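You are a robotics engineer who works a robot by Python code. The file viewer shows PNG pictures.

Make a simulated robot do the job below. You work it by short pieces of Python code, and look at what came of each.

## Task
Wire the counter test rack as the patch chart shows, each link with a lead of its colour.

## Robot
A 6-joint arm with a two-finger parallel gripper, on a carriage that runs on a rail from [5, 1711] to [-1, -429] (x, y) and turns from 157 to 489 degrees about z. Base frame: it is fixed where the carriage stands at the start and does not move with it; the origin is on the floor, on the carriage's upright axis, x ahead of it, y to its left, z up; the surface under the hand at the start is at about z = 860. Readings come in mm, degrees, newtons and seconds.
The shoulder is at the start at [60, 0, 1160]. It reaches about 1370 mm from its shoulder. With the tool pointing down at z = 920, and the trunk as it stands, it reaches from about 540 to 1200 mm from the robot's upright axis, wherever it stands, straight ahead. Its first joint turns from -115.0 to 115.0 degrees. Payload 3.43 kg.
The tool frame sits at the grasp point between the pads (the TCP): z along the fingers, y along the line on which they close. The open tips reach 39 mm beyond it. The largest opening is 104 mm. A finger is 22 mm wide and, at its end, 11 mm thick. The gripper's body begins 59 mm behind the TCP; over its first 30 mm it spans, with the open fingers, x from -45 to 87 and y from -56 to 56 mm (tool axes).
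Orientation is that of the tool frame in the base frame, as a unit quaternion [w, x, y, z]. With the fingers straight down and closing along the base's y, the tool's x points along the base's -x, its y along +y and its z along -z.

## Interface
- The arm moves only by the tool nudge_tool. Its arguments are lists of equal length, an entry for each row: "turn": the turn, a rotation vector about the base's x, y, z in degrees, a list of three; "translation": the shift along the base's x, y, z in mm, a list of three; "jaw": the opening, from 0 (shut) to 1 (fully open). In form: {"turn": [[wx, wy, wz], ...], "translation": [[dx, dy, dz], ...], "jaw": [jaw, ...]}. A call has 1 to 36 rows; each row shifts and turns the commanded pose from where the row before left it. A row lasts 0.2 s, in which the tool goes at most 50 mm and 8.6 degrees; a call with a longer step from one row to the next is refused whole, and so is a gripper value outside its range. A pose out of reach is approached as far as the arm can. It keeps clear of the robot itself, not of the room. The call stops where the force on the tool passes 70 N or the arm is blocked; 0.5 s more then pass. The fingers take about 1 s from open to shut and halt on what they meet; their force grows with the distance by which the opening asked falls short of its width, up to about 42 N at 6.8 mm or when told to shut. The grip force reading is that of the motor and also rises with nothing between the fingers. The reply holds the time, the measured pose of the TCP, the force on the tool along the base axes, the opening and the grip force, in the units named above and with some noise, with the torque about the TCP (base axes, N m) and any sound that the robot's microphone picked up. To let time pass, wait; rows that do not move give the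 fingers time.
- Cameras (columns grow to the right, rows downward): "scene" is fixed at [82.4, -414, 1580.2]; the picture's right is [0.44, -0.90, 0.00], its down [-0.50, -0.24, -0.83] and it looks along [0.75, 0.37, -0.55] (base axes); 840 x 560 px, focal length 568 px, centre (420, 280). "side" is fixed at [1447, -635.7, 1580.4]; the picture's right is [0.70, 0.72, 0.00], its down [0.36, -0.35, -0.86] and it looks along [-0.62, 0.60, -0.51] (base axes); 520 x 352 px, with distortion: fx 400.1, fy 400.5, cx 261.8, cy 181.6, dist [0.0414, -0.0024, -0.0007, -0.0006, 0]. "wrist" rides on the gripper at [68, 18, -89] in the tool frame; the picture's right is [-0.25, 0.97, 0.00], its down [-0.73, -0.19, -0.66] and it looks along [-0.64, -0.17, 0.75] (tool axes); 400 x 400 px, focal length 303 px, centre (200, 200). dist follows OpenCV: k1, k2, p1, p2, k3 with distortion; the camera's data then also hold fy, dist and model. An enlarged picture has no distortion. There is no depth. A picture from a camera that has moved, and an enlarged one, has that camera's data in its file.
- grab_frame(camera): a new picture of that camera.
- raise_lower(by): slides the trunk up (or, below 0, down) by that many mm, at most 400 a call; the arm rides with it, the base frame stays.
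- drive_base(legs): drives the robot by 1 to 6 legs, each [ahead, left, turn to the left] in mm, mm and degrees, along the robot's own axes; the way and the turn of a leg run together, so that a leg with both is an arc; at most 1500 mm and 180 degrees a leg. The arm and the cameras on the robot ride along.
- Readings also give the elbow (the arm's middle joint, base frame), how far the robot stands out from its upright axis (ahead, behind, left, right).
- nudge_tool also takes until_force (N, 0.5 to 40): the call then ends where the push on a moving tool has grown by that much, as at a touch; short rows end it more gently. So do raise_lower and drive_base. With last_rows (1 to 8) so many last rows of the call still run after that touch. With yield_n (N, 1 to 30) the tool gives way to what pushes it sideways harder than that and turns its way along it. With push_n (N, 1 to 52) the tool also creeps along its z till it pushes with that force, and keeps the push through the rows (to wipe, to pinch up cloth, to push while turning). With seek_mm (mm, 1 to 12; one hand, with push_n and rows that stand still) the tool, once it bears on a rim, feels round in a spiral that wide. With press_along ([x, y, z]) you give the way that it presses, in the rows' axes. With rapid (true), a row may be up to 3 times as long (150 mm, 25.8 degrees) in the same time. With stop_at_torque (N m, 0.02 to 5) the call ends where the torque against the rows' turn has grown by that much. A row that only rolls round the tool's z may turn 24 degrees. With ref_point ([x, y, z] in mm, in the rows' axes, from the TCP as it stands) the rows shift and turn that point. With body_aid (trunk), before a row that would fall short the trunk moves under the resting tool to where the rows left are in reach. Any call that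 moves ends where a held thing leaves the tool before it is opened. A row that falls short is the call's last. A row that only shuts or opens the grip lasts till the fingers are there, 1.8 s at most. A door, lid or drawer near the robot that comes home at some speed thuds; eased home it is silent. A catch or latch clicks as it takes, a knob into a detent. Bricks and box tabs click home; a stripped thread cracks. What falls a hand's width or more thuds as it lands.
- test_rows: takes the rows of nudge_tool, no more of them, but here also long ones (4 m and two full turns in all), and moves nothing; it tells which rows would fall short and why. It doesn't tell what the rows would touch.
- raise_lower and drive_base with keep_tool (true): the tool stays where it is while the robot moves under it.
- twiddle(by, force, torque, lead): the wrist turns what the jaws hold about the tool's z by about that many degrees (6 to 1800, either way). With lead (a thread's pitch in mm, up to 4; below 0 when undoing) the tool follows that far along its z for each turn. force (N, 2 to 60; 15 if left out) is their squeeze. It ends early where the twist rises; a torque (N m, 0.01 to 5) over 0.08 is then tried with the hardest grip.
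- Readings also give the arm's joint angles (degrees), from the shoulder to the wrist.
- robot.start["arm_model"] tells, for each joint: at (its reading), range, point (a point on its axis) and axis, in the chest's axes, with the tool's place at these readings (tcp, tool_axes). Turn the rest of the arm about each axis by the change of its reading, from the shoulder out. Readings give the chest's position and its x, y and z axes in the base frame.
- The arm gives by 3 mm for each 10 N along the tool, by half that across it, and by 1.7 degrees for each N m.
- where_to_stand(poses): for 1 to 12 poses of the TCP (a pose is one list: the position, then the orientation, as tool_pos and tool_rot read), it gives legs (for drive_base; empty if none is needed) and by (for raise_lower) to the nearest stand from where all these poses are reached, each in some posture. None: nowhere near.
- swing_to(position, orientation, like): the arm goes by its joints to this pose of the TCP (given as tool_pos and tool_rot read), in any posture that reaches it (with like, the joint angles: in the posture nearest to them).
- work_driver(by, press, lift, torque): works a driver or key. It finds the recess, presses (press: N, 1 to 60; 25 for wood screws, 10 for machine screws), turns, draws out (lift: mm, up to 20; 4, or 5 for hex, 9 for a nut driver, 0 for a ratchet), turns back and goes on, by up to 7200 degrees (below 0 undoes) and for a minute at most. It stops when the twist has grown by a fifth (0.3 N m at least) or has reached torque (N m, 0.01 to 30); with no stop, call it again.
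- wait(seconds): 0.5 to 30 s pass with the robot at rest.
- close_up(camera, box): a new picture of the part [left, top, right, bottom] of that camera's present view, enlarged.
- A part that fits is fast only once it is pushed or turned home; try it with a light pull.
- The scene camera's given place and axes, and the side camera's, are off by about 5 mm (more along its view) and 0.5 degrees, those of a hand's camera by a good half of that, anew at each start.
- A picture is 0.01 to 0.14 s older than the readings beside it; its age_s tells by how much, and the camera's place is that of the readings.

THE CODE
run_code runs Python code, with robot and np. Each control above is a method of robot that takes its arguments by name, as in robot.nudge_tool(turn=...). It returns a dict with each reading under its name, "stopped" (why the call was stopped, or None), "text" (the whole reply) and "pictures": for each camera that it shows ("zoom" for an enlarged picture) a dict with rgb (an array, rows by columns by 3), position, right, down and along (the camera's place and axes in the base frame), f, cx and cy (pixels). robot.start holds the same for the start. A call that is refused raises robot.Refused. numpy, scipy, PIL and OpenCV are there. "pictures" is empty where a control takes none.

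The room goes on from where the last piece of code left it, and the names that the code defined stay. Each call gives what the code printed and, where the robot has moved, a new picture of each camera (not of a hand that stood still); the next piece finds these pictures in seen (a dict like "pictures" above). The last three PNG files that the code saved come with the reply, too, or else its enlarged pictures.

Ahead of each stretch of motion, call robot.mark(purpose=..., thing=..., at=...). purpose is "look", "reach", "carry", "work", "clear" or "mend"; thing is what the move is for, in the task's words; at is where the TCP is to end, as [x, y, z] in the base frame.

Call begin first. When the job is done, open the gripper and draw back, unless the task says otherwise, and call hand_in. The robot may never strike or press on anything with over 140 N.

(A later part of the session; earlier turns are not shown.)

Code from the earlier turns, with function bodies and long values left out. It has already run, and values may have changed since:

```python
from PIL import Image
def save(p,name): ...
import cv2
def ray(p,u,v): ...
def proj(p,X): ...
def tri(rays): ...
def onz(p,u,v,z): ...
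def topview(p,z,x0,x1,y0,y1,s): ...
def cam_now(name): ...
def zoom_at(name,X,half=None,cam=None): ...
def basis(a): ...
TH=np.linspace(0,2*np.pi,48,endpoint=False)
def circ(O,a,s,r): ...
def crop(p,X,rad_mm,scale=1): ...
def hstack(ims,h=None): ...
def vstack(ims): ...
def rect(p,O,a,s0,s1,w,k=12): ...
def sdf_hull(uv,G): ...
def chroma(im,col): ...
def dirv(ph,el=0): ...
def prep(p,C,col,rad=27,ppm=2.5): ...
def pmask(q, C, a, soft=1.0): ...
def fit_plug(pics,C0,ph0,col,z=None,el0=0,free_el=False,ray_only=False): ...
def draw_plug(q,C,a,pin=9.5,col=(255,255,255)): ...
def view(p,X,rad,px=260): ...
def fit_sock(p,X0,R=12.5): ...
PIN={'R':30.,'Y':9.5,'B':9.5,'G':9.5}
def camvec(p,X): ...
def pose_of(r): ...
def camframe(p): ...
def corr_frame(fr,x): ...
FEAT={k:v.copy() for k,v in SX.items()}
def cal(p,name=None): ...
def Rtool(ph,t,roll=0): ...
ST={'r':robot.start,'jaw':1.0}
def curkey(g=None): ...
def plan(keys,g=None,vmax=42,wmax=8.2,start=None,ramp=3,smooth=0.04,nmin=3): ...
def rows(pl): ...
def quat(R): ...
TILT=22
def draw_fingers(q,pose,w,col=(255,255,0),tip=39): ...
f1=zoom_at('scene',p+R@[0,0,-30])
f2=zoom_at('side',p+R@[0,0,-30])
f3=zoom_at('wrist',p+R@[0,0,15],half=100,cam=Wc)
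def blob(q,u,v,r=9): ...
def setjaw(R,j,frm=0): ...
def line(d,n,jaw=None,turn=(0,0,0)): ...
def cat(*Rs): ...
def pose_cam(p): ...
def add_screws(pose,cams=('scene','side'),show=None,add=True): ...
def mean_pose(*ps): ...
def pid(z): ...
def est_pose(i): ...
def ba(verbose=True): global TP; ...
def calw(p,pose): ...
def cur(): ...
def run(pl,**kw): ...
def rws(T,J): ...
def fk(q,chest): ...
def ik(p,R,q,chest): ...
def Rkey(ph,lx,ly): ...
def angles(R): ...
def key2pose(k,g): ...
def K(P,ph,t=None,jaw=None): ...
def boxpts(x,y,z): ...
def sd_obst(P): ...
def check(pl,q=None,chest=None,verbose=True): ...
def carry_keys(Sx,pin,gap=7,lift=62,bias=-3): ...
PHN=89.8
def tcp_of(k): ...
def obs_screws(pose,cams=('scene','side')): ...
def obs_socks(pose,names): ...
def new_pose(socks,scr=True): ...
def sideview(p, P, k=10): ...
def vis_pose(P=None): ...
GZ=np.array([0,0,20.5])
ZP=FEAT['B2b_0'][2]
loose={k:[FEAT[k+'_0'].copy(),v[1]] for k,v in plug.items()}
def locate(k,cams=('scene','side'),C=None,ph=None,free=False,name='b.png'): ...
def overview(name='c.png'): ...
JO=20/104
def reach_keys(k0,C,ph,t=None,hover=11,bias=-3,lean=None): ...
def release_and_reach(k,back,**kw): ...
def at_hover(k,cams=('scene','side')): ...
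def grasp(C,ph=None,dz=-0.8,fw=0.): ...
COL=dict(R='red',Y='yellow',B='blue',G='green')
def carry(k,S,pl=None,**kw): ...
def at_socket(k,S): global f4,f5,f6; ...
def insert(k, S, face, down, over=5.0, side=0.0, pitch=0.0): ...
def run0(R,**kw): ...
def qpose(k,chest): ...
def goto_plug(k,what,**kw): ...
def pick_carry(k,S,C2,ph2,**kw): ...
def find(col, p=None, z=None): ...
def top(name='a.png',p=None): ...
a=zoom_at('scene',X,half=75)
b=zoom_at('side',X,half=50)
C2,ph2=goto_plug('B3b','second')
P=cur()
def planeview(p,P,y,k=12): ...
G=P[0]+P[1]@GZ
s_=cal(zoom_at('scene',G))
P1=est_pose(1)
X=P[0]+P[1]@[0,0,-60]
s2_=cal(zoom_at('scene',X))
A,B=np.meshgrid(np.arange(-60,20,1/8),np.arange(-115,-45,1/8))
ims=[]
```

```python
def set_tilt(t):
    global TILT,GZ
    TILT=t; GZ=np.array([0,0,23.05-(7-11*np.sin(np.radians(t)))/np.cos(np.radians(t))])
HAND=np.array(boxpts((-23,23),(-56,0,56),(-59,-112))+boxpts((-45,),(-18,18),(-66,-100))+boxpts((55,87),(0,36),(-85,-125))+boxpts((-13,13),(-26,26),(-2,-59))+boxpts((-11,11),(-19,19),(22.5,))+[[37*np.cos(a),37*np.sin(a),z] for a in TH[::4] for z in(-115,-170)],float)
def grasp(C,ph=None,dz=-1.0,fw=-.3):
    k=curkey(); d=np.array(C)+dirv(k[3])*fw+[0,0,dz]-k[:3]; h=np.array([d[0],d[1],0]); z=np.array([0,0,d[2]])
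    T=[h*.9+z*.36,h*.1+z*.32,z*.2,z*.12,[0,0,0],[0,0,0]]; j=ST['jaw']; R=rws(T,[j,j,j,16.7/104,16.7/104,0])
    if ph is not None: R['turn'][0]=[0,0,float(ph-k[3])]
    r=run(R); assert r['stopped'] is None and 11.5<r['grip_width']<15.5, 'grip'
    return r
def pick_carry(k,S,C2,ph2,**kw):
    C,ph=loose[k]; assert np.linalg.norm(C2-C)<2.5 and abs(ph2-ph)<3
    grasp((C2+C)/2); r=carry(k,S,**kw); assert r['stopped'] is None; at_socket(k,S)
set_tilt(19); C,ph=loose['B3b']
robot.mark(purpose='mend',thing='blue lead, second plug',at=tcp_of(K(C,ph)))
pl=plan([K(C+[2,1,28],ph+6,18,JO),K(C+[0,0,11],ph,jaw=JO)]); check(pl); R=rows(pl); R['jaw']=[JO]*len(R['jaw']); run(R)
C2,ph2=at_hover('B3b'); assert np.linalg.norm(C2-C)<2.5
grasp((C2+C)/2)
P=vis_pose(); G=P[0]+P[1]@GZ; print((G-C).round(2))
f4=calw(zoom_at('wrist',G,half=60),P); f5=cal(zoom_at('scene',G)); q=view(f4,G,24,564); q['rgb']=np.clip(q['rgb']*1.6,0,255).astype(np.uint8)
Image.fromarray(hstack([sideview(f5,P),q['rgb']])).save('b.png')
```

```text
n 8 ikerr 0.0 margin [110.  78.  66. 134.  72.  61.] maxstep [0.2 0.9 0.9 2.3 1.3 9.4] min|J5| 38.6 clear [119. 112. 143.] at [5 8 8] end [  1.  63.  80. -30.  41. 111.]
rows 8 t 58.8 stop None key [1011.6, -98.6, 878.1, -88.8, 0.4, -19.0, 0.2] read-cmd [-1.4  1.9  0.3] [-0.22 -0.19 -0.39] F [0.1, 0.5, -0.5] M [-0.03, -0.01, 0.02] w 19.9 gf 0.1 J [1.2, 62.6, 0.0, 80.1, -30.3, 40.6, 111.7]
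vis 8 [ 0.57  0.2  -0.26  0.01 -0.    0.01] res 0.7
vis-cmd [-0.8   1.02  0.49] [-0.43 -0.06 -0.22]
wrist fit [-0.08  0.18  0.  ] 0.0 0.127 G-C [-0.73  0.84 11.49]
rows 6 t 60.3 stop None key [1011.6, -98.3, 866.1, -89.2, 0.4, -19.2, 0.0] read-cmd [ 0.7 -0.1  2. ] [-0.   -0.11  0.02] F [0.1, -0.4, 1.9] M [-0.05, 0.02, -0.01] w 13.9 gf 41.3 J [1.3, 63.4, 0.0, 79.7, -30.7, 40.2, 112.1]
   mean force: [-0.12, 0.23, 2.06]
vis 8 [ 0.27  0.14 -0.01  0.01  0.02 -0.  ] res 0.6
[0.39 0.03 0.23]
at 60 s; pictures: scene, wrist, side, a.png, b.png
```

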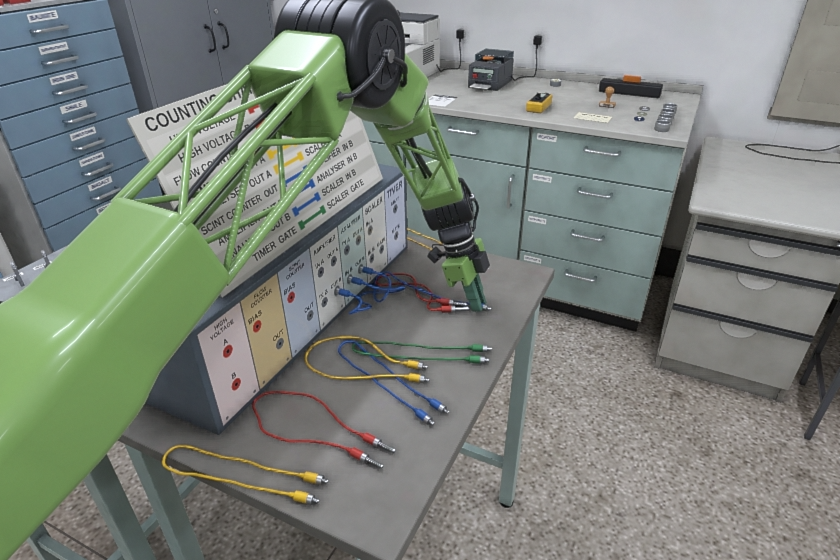

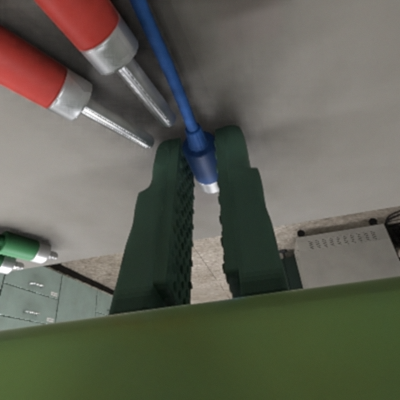

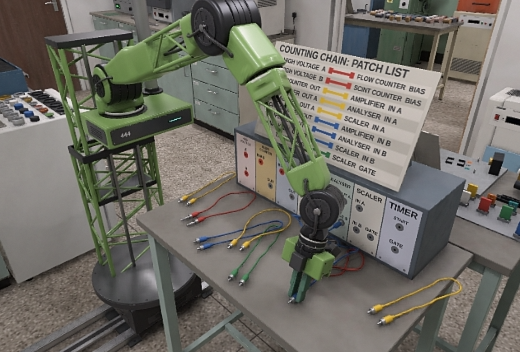

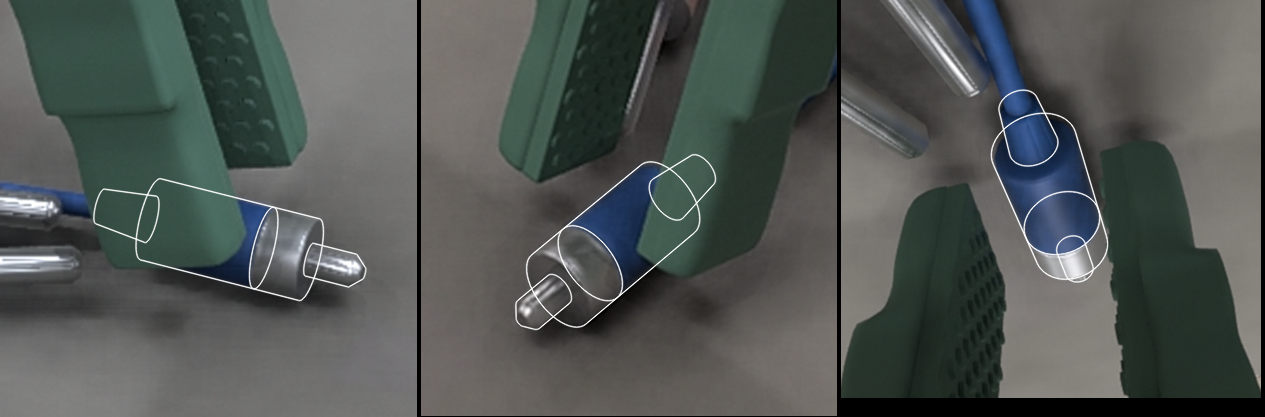

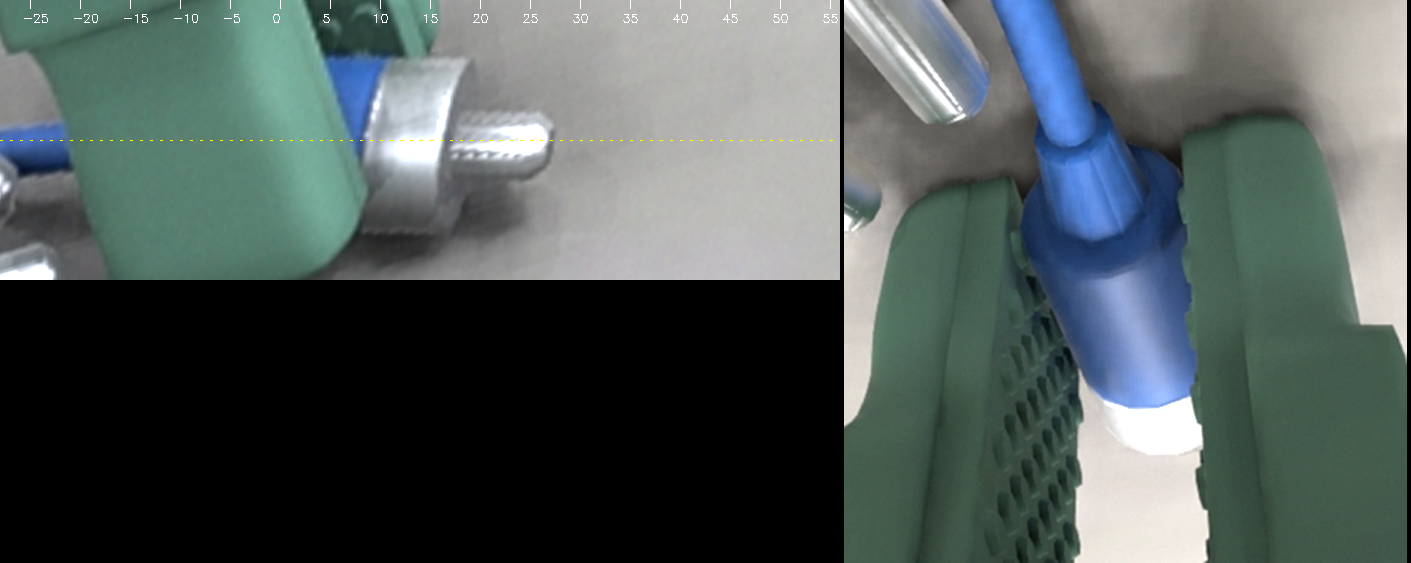

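```python
r=carry('B3b','CINB',lift=72); assert r['stopped'] is None; at_socket('B3b','CINB')
```

```text
n 26 ikerr 0.0 margin [110.  77.  65. 133.  70.  60.] maxstep [ 0.9  0.9  0.3  2.9  0.7 10.4] min|J5| 40.1 clear [ 20.  72. 109.] at [26 26 26] end [  -2.   59.   82.   29.   42. -110.]
rows 26 t 66.0 stop None key [1002.1, 118.1, 924.9, 89.8, 0.1, 19.0, 0.0] read-cmd [ 0.8 -0.4 -2.3] [-0.02 -0.08  0.19] F [0.7, -0.6, -0.5] M [0.0, -0.02, -0.01] w 13.9 gf 42.0 J [-2.6, 59.2, 0.0, 81.7, 29.1, 41.9, -109.7]
vis 8 [-0.73  0.54  1.25 -0.    0.02 -0.02] res 0.6
vis-cmd [-0.31  0.18 -0.5 ] [0.09 0.01 0.03]
socket-G [ 0.43 34.32  0.5 ] [89.89  0.08 19.03]
at 66 s; pictures: scene, wrist, side, a.png
```

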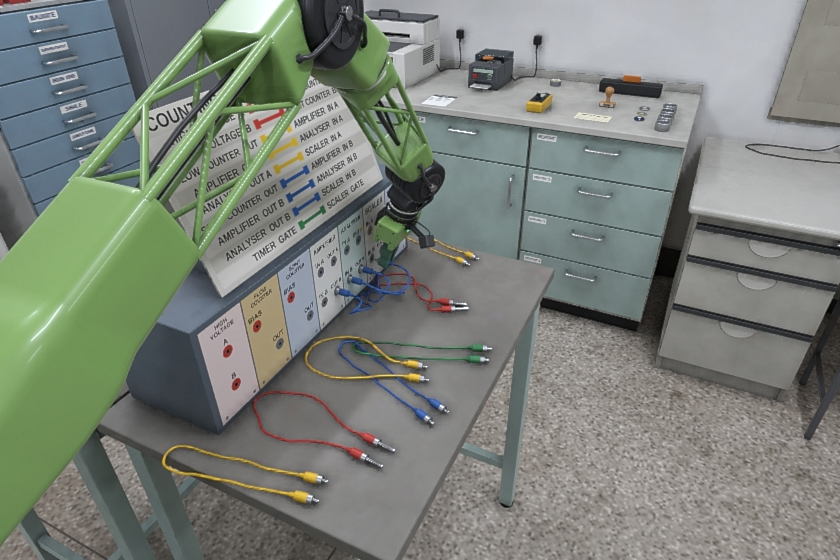

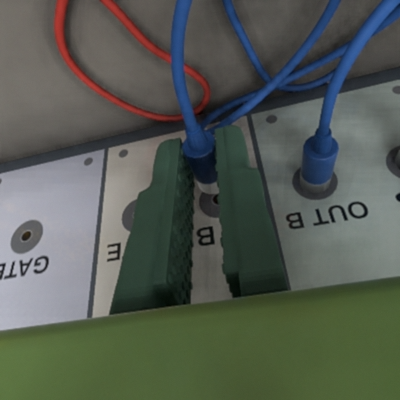

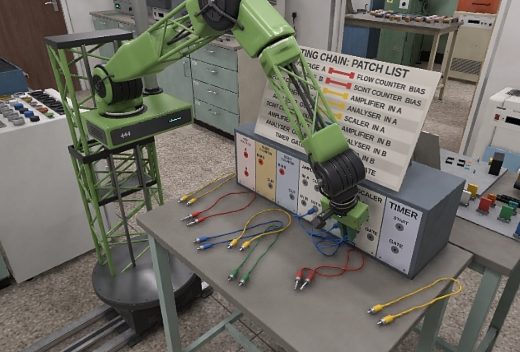

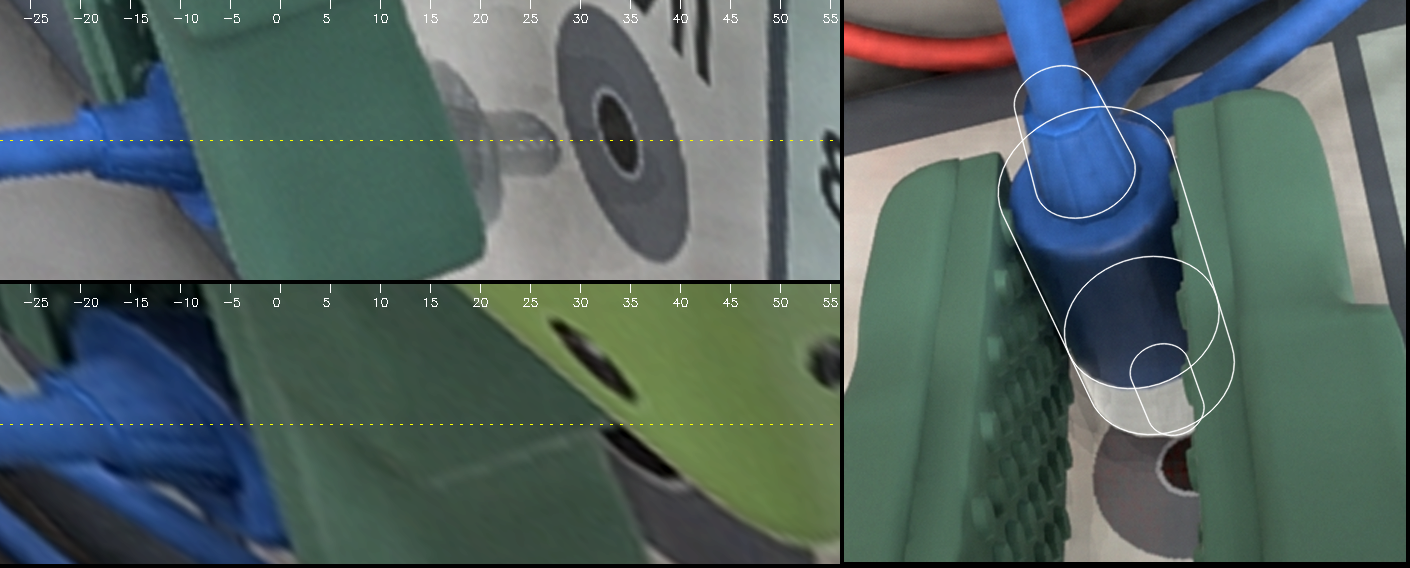

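```python
r=insert('B3b','CINB',18.2,.45)
def foot(ks,name='a.png',w=20,yaw={}):
    ims=[]
    for k in ks:
        C,ph=loose[k]; ph=yaw.get(k,ph); row=[]
        for nm in('scene','side'):
            q=view(cal(zoom_at(nm,C)),C,48,420); a=dirv(ph); e=np.cross([0,0,1],a)
            for s in(-1,1):
                V=np.array([C+a*u+e*s*v+[0,0,-5] for u,v in((-11,w/2),(11,w/2),(11,w/2+11),(-11,w/2+11))]); cv2.polylines(q['rgb'],[np.round((proj(q,V)-.5)*16).astype(np.int32)],True,(255,255,255),1,cv2.LINE_AA,4)
            row.append(q['rgb'])
        ims.append(hstack(row))
    Image.fromarray(vstack(ims)).save(name)
locate('Y2a',free=True); locate('Y2b',free=True); foot(['Y2a','Y2b']); ov=overview()
```

```text
gap 6.6 lateral [ 0.35 -0.    0.93] turn [-0.  0. -0.]
rows 9 t 68.1 stop None key [1002.2, 139.0, 925.4, 89.9, 0.1, 19.0, 0.0] read-cmd [-0.2 -4.4  0.4] [-0.46  0.19  0.23] F [-3.6, -10.4, -1.5] M [-0.18, 0.07, 0.09] w 13.9 gf 41.4 J [-3.7, 59.3, 0.0, 81.3, 28.5, 41.9, -108.2]
   heard: snap
vis 8 [ 0.22  0.09 -0.23 -0.   -0.04  0.05] res 0.8
collar gap -0.05 overtravel 4.55 lat [ 0.07 -0.    0.26]
Y2a [757.81 -73.8  867.18] -77.4 -0.7 res 0.073 moved [ 0.  -0.1 -0. ]
Y2b [788.13 -55.85 867.19] -78.8 -0.9 res 0.068 moved [-0.   0.1 -0. ]
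at 68 s; pictures: scene, wrist, side, b.png, a.png, c.png
```

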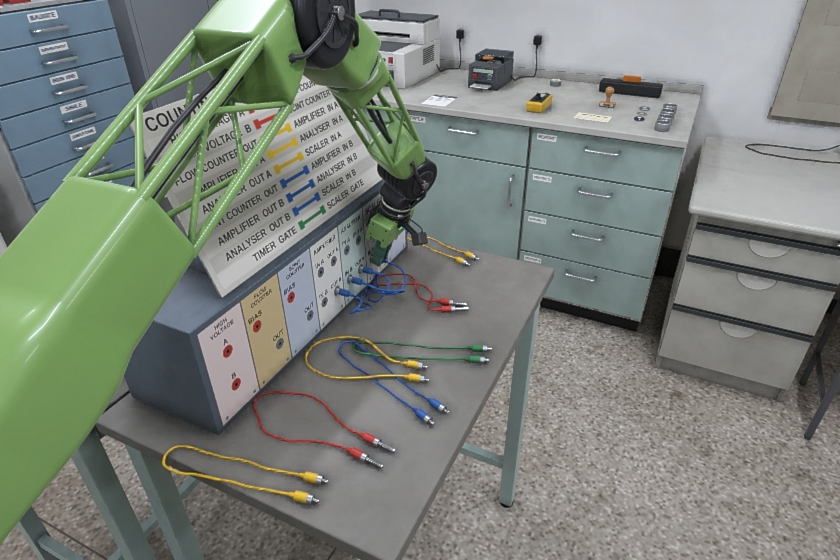

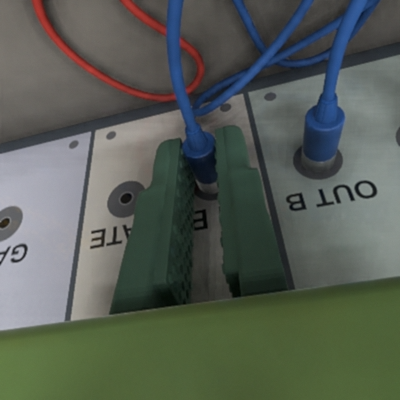

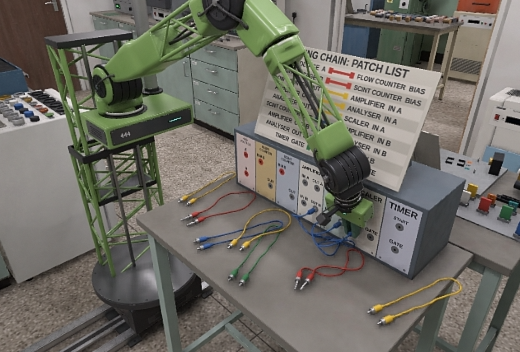

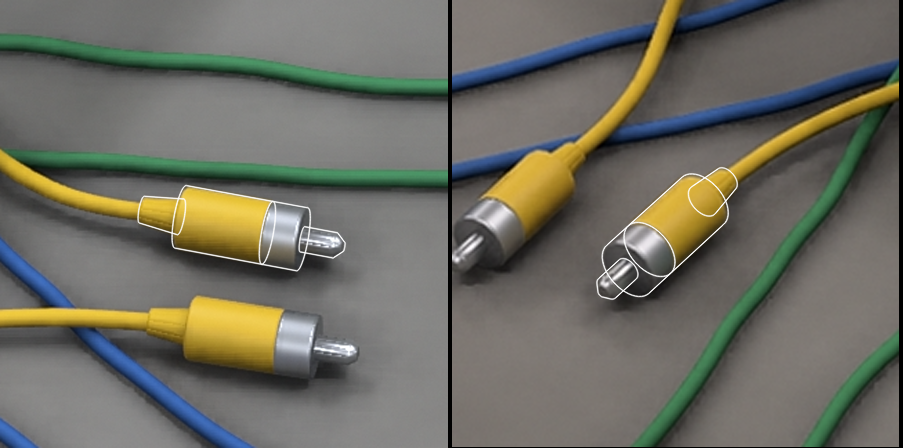

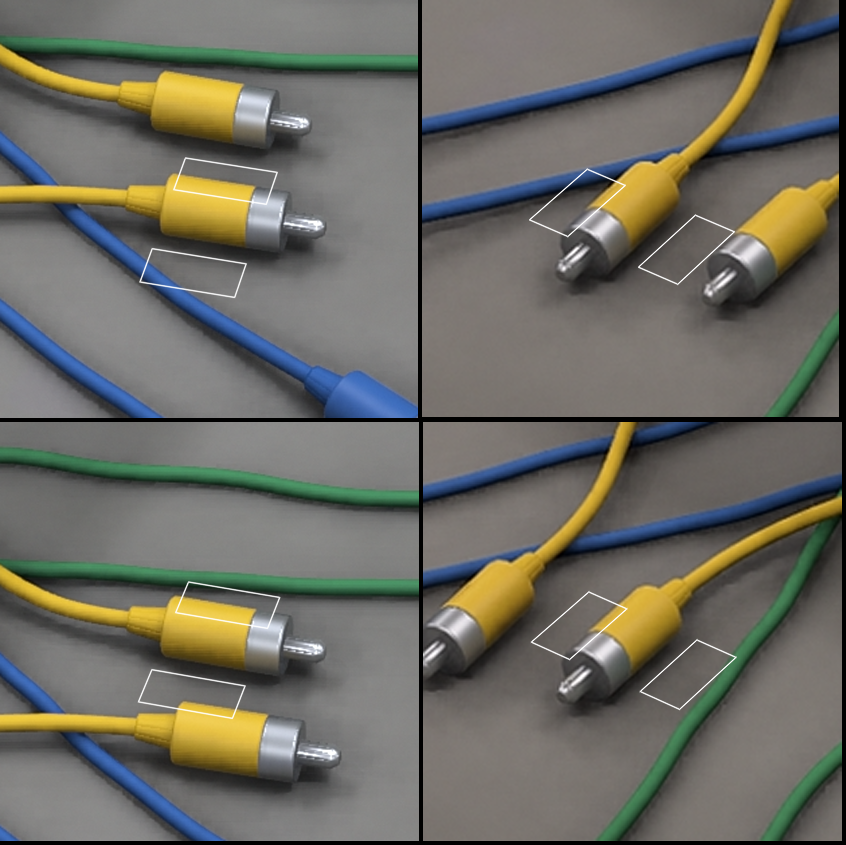

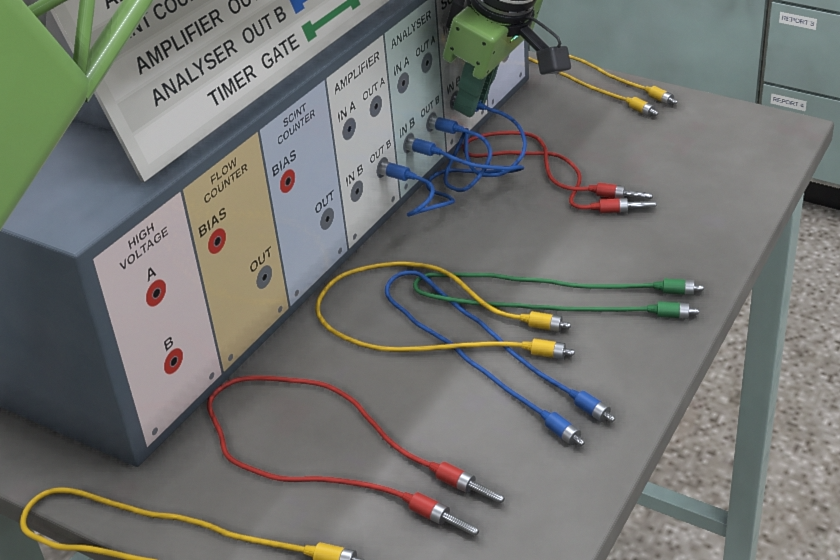

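```python
def dry(k,S,t,dzs=(0,),bias=-3,lift=62,roll=0):
    old=TILT; pose=ST['pose']; set_tilt(t); C,ph=loose[k]; k0=K(C,ph); ST['pose']=key2pose(k0,GZ)
    for dz in dzs:
        ch=np.array(ST['r']['chest position'])+[0,0,dz]; q,e=qpose(k0,ch); keys=carry_keys(S,PIN[k[0]],bias=bias,lift=lift)+[K(FEAT[S]-dirv(PHN)*17.5,PHN)]
        print(k,S,t,dz,end=' '); check(plan(keys),q=q,chest=ch)
    set_tilt(old); ST['pose']=pose
for t in(14,16): dry('Y2b','NINA',t,(0,-170),bias=-5); dry('Y2a','AOUTA',t,(0,-170),bias=-5)
dry('B1a','SOUT',19,(-170,-430)); dry('Gb','TGATE',19,(-170,-430)); dry('Y3a','NOUTA',14,(0,-170))
```

```text
Y2b NINA 14 0 n 25 ikerr 0.01 margin [107.  63.  32. 105.  79.  36.] maxstep [ 1.5  1.   1.2  7.7  2.4 15.5] min|J5| 16.1 clear [  6.  63. 102.] at [25 25 25] end [  -5.   49.   96.   24.   36. -105.]
Y2b NINA 14 -170 n 25 ikerr 0.0 margin [107.  53.  32. 131.  65.  64.] maxstep [ 1.5  0.9  1.7  3.8  2.7 11.5] min|J5| 26.1 clear [ 6. 63. 99.] at [25 25 25] end [ -5.  40.  92.  19.  49. -97.]
Y2a AOUTA 14 0 n 25 ikerr 0.01 margin [106.  62.  27.  92.  83.  25.] maxstep [ 1.6  1.   1.1  9.7  2.4 17.5] min|J5| 14.2 clear [  6.  62. 103.] at [25 25 25] end [  -6.   47.  103.   28.   31. -108.]
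Y2a AOUTA 14 -170 n 25 ikerr 0.0 margin [106.  51.  28. 127.  69.  62.] maxstep [ 1.6  0.9  1.5  4.3  2.7 12. ] min|J5| 23.2 clear [  6.  63. 100.] at [25 25 25] end [ -6.  37.  99.  20.  45. -98.]
Y2b NINA 16 0 n 25 ikerr 0.01 margin [107.  63.  31. 100.  78.  31.] maxstep [ 1.5  1.   1.2  8.1  2.3 16. ] min|J5| 17.6 clear [  6.  69. 109.] at [25 25 25] end [  -5.   50.   96.   28.   36. -108.]
Y2b NINA 16 -170 n 25 ikerr 0.0 margin [107.  53.  32. 127.  65.  59.] maxstep [ 1.5  0.9  1.7  4.3  2.6 12. ] min|J5| 26.7 clear [  6.  70. 105.] at [25 25 25] end [ -5.  40.  92.  21.  49. -99.]
Y2a AOUTA 16 0 n 25 ikerr 0.02 margin [107.  62.  27.  87.  83.  20.] maxstep [ 1.6  1.1  1.1  9.8  2.3 17.7] min|J5| 15.4 clear [  6.  69. 110.] at [25 25 25] end [  -5.   47.  103.   31.   32. -112.]
Y2a AOUTA 16 -170 n 25 ikerr 0.0 margin [107.  50.  28. 122.  69.  57.] maxstep [ 1.6  0.9  1.6  4.9  2.7 12.6] min|J5| 23.8 clear [  6.  70. 106.] at [25 25 25] end [  -5.   37.   99.   23.   45. -101.]
B1a SOUT 19 -170 n 29 ikerr 0.0 margin [106.  51.  23. 124.  80.  31.] maxstep [ 1.9  1.   0.5  3.4  0.7 11.2] min|J5| 29.7 clear [ 3. 57. 96.] at [29 29 29] end [  -5.   36.  114.   36.   34. -116.]
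B1a SOUT 19 -430 n 29 ikerr 0.0 margin [106.  36.  35. 141.  51.  53.] maxstep [1.9 0.6 0.9 1.9 1.2 9.3] min|J5| 54.8 clear [ 3. 56. 88.] at [29 29 29] end [ -5.  22. 101.  23.  58. -97.]
Gb TGATE 19 -170 n 24 ikerr 0.01 margin [106.  60.  43. 127.  49.  75.] maxstep [ 1.2  1.4  3.   4.6  2.2 12. ] min|J5| 28.5 clear [ 3. 59. 84.] at [24 24 24] end [ -3.  60.  55.  21.  66. -95.]
Gb TGATE 19 -430 n 24 ikerr 0.01 margin [106.  48.  28. 142.  23.  85.] maxstep [1.2 2.2 4.6 2.5 2.3 9.5] min|J5| 50.0 clear [ 3. 60. 62.] at [24 24 24] end [ -3.  56.  30.  19.  92. -86.]
Y3a NOUTA 14 0 n 28 ikerr 0.0 margin [107.  70.  34. 142.  44.  55.] maxstep [ 1.3  1.7  2.7  2.2  2.1 10.1] min|J5| 39.8 clear [ 6. 33. 56.] at [28  0  0] end [  -5.   52.   89.   22.   40. -102.]
Y3a NOUTA 14 -170 n 28 ikerr 0.0 margin [107.  54. -67. 141. -27.  65.] maxstep [1.3 1.  2.9 2.  2.  8. ] min|J5| 109.0 clear [ 6. 33. 24.] at [28  0 28] end [ -5. 101. -65.  23. 141. -67.]
at 68 s; pictures: none, as the robot has not moved
```

```python
def grasp(C,ph=None,dz=-1.0,fw=-.3):
    k=curkey(); d=np.array(C)+dirv(k[3])*fw+[0,0,dz]-k[:3]; h=np.array([d[0],d[1],0]); z=np.array([0,0,d[2]])
    T=[h*.9+z*.3,h*.1+z*.34,z*.23,z*.13,[0,0,0],[0,0,0]]; j=16.8/104; R=rws(T,[j,j,j,j,j,0])
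    if ph is not None: R['turn'][0]=[0,0,float(ph-k[3])]
    r=run(R); assert r['stopped'] is None and 11.5<r['grip_width']<15.5, 'grip'
    return r
set_tilt(15); loose['Y2b'][0][2]=ZP
C2,ph2=goto_plug('Y2b','first',bias=-5)
pick_carry('Y2b','NINA',C2,ph2,bias=-5,lift=85)
```

```text
n 25 ikerr 0.01 margin [109.  67.  31. 105.  72.  35.] maxstep [ 0.7  1.3  2.1  7.7  1.7 15.7] min|J5| 17.2 clear [ 4. 57. 94.] at [0 0 0] end [ -0.  52. 116. -59.  17. 137.]
rows 27 t 74.1 stop None key [788.1, -55.8, 878.1, -78.8, 2.9, -14.7, 0.2] read-cmd [0.  0.2 1.6] [0.13 0.04 0.14] F [0.5, -1.1, -0.4] M [0.01, -0.04, 0.0] w 19.4 gf 0.0 J [-0.3, 52.4, 0.0, 115.5, -58.9, 17.2, 136.1]
vis 8 [ 0.33 -0.55 -0.41 -0.    0.03 -0.01] res 0.8
vis-cmd [ 0.34 -0.2   1.28] [0.13 0.05 0.09]
wrist fit [0.02 0.31 0.  ] 0.3 0.105 G-C [ 0.32 -0.5  12.28]
rows 6 t 75.6 stop None key [788.1, -55.4, 866.1, -78.6, 3.0, -14.6, 0.0] read-cmd [ 1.   0.4 -0.2] [-0.04  0.13 -0.01] F [0.0, -0.5, 3.1] M [0.01, -0.01, -0.06] w 14.0 gf 41.9 J [-0.3, 53.4, 0.0, 115.4, -61.3, 16.8, 138.7]
   mean force: [-0.07, -0.64, 5.63]
n 25 ikerr 0.01 margin [108.  63.  31. 102.  79.  33.] maxstep [ 0.8  1.3  1.2  8.2  2.1 16. ] min|J5| 16.7 clear [ 23.  82. 120.] at [25 25 25] end [  -4.   49.   96.   26.   36. -107.]
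rows 25 t 81.1 stop None key [910.1, 118.4, 994.9, 89.8, 0.1, 15.0, 0.0] read-cmd [ 2.3  0.8 -0.6] [-0.14 -0.19 -0.23] F [0.3, -0.7, -1.0] M [0.01, -0.01, -0.01] w 14.0 gf 41.5 J [-3.9, 49.5, 0.0, 96.2, 26.0, 35.8, -107.0]
vis 8 [-0.48 -0.8  -0.34 -0.   -0.01  0.01] res 0.9
vis-cmd [ 1.46 -0.53 -1.12] [-0.27  0.3  -0.08]
socket-G [-1.34 35.03  1.12] [89.53  0.35 14.92]
at 81 s; pictures: scene, wrist, side, a.png
```

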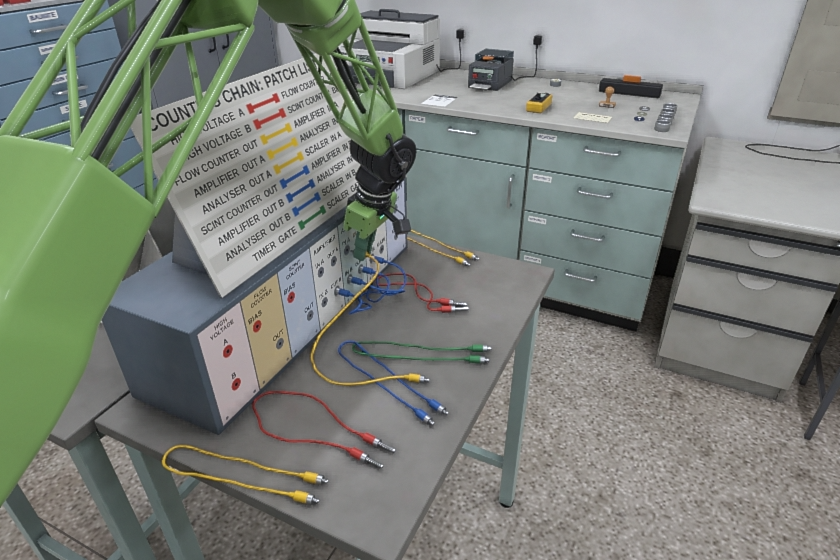

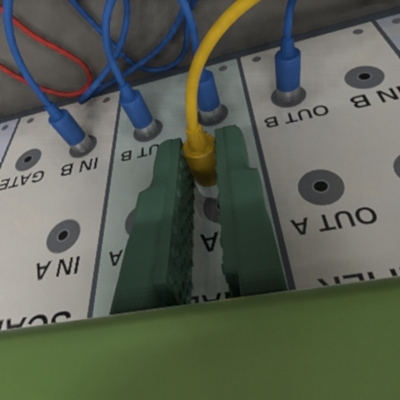

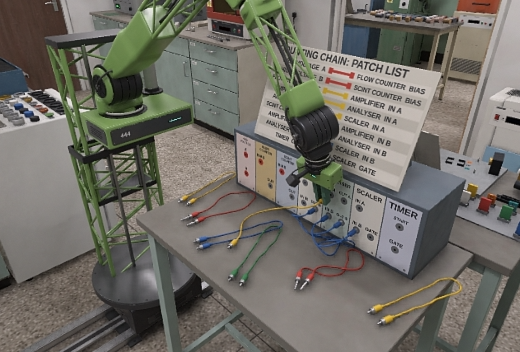

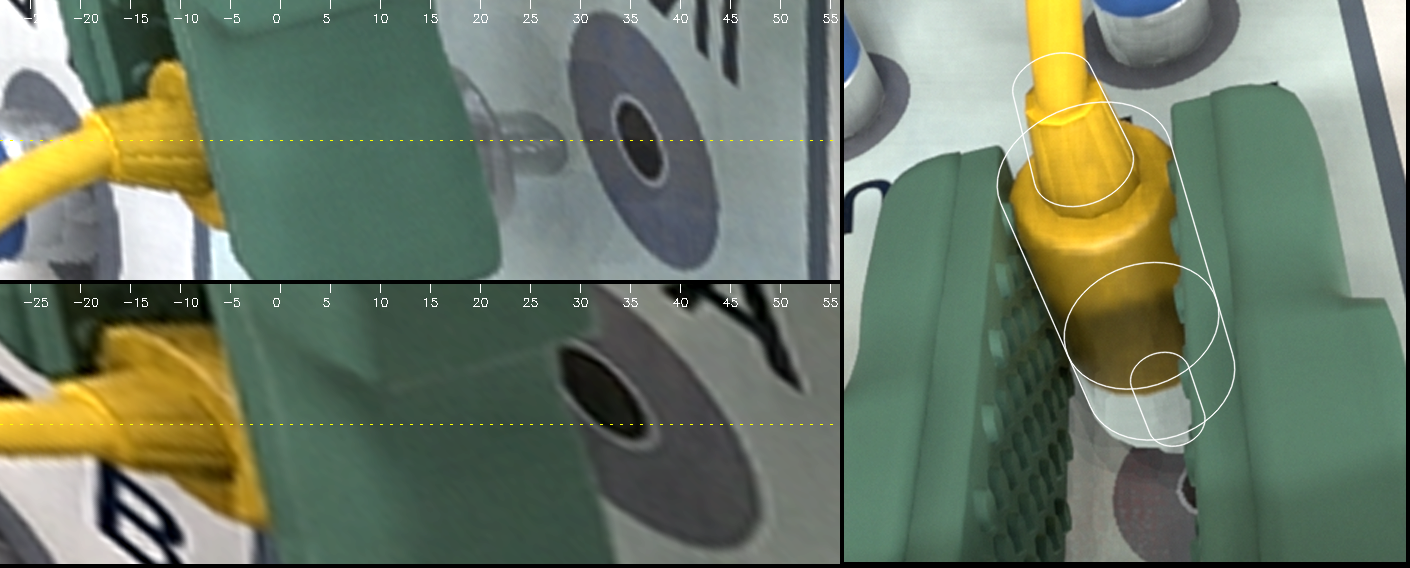

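```python
r=insert('Y2b','NINA',19.0,.45)
locate('Y2a',free=True); foot(['Y2a'],w=16.8); ov=overview()
```

```text
gap 6.5 lateral [-1.62  0.01  1.61] turn [ 0. -0.  0.]
rows 9 t 83.1 stop None key [910.1, 138.5, 995.4, 89.5, 0.3, 14.9, 0.0] read-cmd [-0.3 -3.2  0.1] [-0.29  0.26  0.25] F [0.2, -12.0, -2.6] M [-0.3, 0.03, 0.0] w 14.0 gf 42.0 J [-5.1, 49.4, 0.0, 96.1, 25.4, 35.7, -105.4]
   heard: snap
vis 8 [-0.11 -0.35  0.55  0.01  0.03 -0.02] res 0.6
collar gap -0.32 overtravel 4.29 lat [-0.36  0.    0.06]
Y2a [757.49 -73.89 866.94] -77.1 -0.2 res 0.078 moved [-0.3 -0.1 -0.2]
at 83 s; pictures: scene, wrist, side, b.png, a.png, c.png
```

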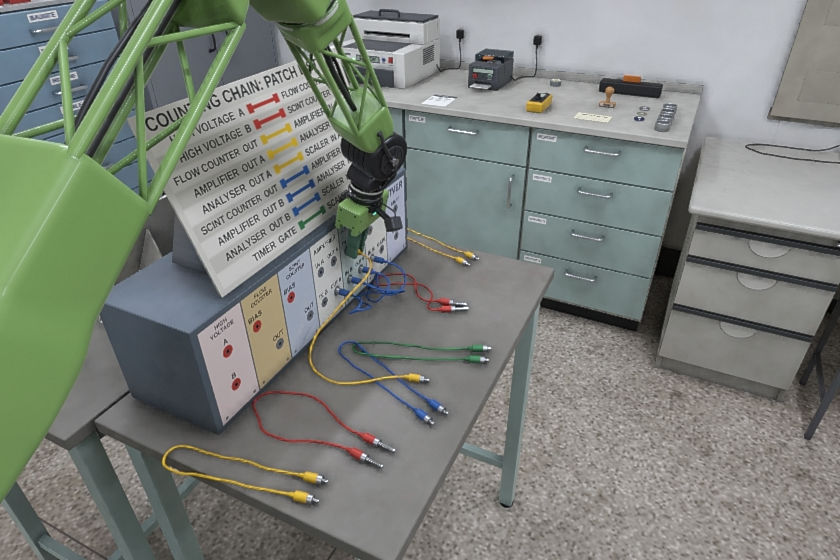

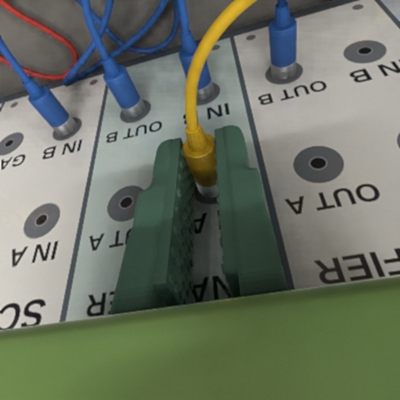

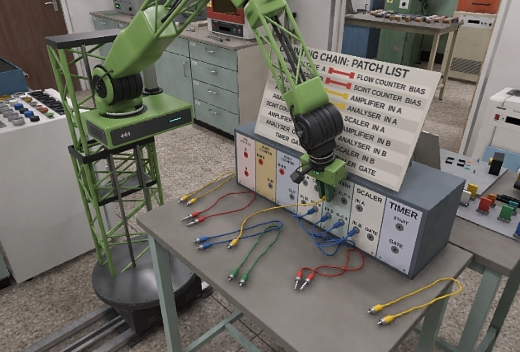

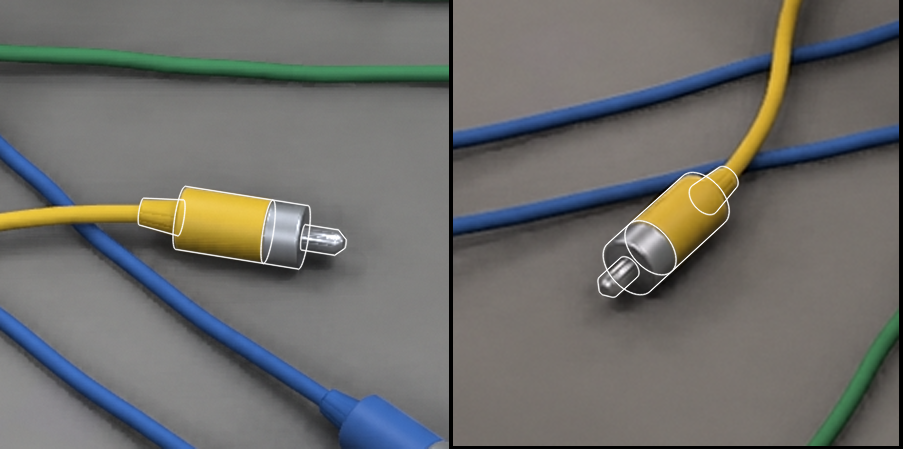

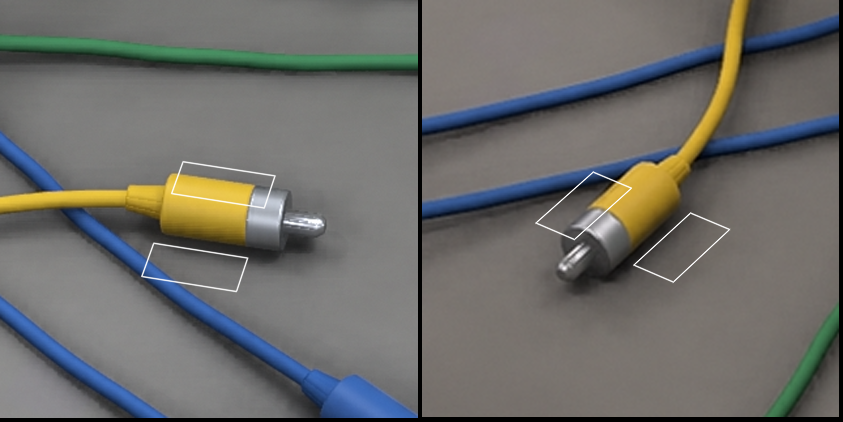

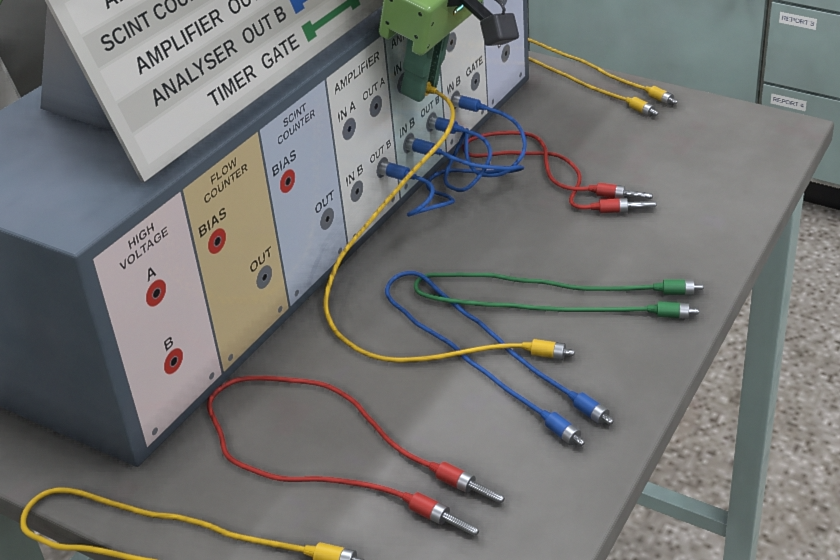

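```python
def goto_plug(k,what,off=(0,0,0),yaw=None,**kw):
    C,ph=loose[k]; loose['tmp']=[C+np.array(off),ph if yaw is None else yaw]
    A,B=release_and_reach('tmp',ST['back'],**kw); R=cat(A,B); t=robot.test_rows(**R)['text']; assert t.startswith('every'),t
    robot.mark(purpose='reach',thing=f'{COL[k[0]]} lead, {what} plug',at=tcp_of(K(C,ph)))
    r=run(R); assert r['stopped'] is None; return at_hover(k)
def grasp_slide(C,off,dz=-1.0,fw=0.,j=16.8):
    k=curkey(); tgt=np.array(C)+dirv(k[3])*fw; d=tgt+off+[0,0,.7]-k[:3]; h=np.array([d[0],d[1],0]); z=np.array([0,0,d[2]]); off=np.array(off,float)
    T=[h*.9+z*.35,h*.1+z*.4,z*.25,-off*.4,-off*.45,-off*.15+[0,0,dz-.7],[0,0,0],[0,0,0]]; r=run(rws(T,[j/104]*7+[0])); assert r['stopped'] is None and 11.5<r['grip_width']<15.5, 'grip'
def held_view(name='b.png'):
    P=vis_pose(); G=P[0]+P[1]@GZ
    w=calw(zoom_at('wrist',G,half=60),P); s=cal(zoom_at('scene',G)); q=view(w,G,24,420); q['rgb']=np.clip(q['rgb']*1.6,0,255).astype(np.uint8)
    Image.fromarray(hstack([sideview(s,P),q['rgb']])).save(name); return G
loose['Y2a'][0][2]=ZP; C,ph=loose['Y2a']; off=dirv(ph)*8
C2,ph2=goto_plug('Y2a','second',off=off,bias=-5); assert np.linalg.norm(C2-C)<2.5
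grasp_slide((C+C2)/2,off,fw=.5); print((held_view()-C).round(2))
```

```text
n 25 ikerr 0.02 margin [107.  62.  27.  92.  77.  26.] maxstep [ 0.7  1.3  1.3  8.9  1.9 16.8] min|J5| 15.2 clear [  7.  67. 106.] at [0 0 0] end [  2.  52. 120. -72.  15. 146.]
rows 27 t 89.2 stop None key [759.3, -81.7, 878.1, -77.1, 3.3, -14.6, 0.2] read-cmd [-1.5  0.4 -0.6] [-0.06  0.11  0.43] F [0.3, 0.2, -1.3] M [-0.01, -0.03, 0.0] w 19.5 gf 0.0 J [1.9, 51.7, 0.0, 119.6, -72.6, 15.3, 146.3]
vis 8 [ 0.22 -0.75  0.35  0.01 -0.03  0.02] res 0.7
vis-cmd [-0.95 -0.14  0.16] [ 0.43  0.04 -0.05]
wrist fit [-0.18  0.3   0.  ] 1.0 0.091 G-C [ 1.02 -8.24 11.16]
rows 8 t 91.3 stop None key [757.5, -74.2, 866.1, -76.7, 3.4, -14.7, 0.0] read-cmd [0.5 0.7 0.9] [-0.06 -0.05  0.03] F [-0.1, 1.3, 1.2] M [0.02, -0.01, 0.0] w 14.2 gf 42.1 J [1.2, 52.7, 0.0, 119.7, -75.9, 15.2, 150.4]
   mean force: [0.01, -0.89, 2.41]
vis 8 [ 0.41 -0.65  0.51  0.    0.03 -0.01] res 0.6
[ 0.19 -0.01  0.31]
at 91 s; pictures: scene, wrist, side, a.png, b.png
```

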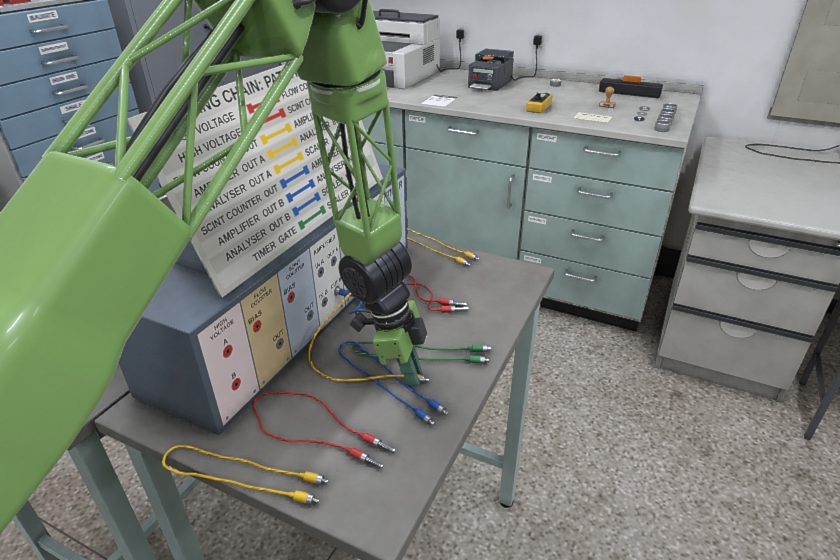

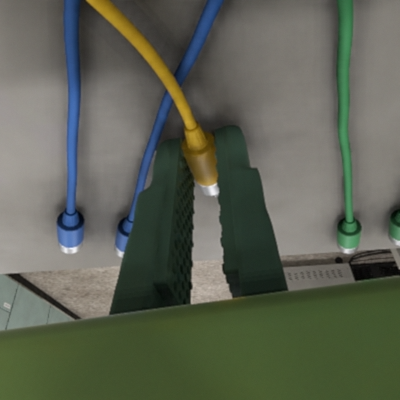

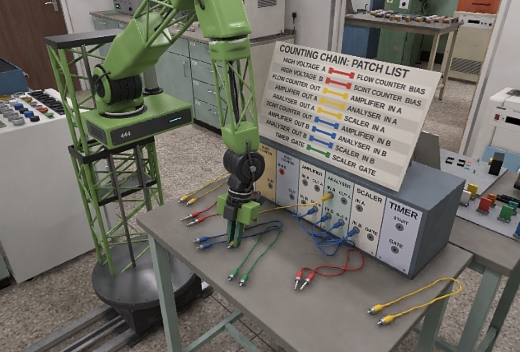

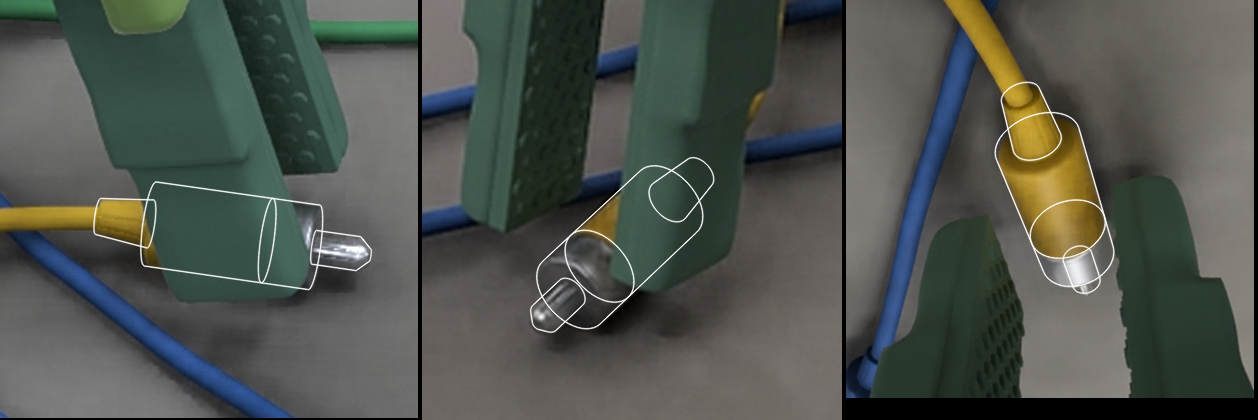

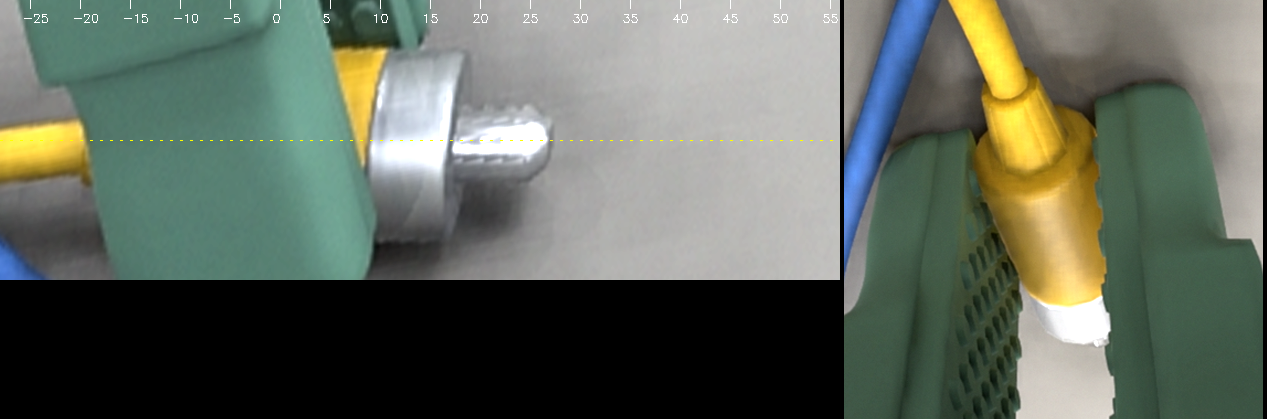

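```python
keys=carry_keys('AOUTA',9.5,bias=-5,lift=90)
keys[1][:3]+=[12,-6,0]; keys[2][:3]=[850,-45,990]; keys[3][:3]=[868,55,1008]; keys[4][2]+=2
pl=plan(keys); r=carry('Y2a','AOUTA',pl=pl); assert r['stopped'] is None; at_socket('Y2a','AOUTA')
```

```text
n 24 ikerr 0.01 margin [108.  64.  27.  88.  80.  22.] maxstep [ 1.2  1.5  2.2 11.7  2.7 20. ] min|J5| 15.0 clear [ 23.  82. 121.] at [24 24 24] end [  -4.   47.  103.   29.   32. -111.]
rows 24 t 96.6 stop None key [862.1, 118.5, 994.9, 89.8, 0.1, 15.0, 0.0] read-cmd [ 0.3 -0.6 -0. ] [-0.05  0.34  0.08] F [-0.8, 0.8, -0.4] M [0.0, -0.05, -0.03] w 14.2 gf 41.9 J [-4.1, 47.0, 0.0, 103.2, 28.8, 32.2, -110.5]
vis 8 [-0.03 -0.77  0.57  0.01  0.02 -0.03] res 1.1
vis-cmd [-0.02 -1.35  0.31] [-0.11 -0.33 -0.04]
socket-G [ 0.14 35.85 -0.31] [89.69 -0.28 14.96]
at 98 s; pictures: scene, wrist, side, a.png
```

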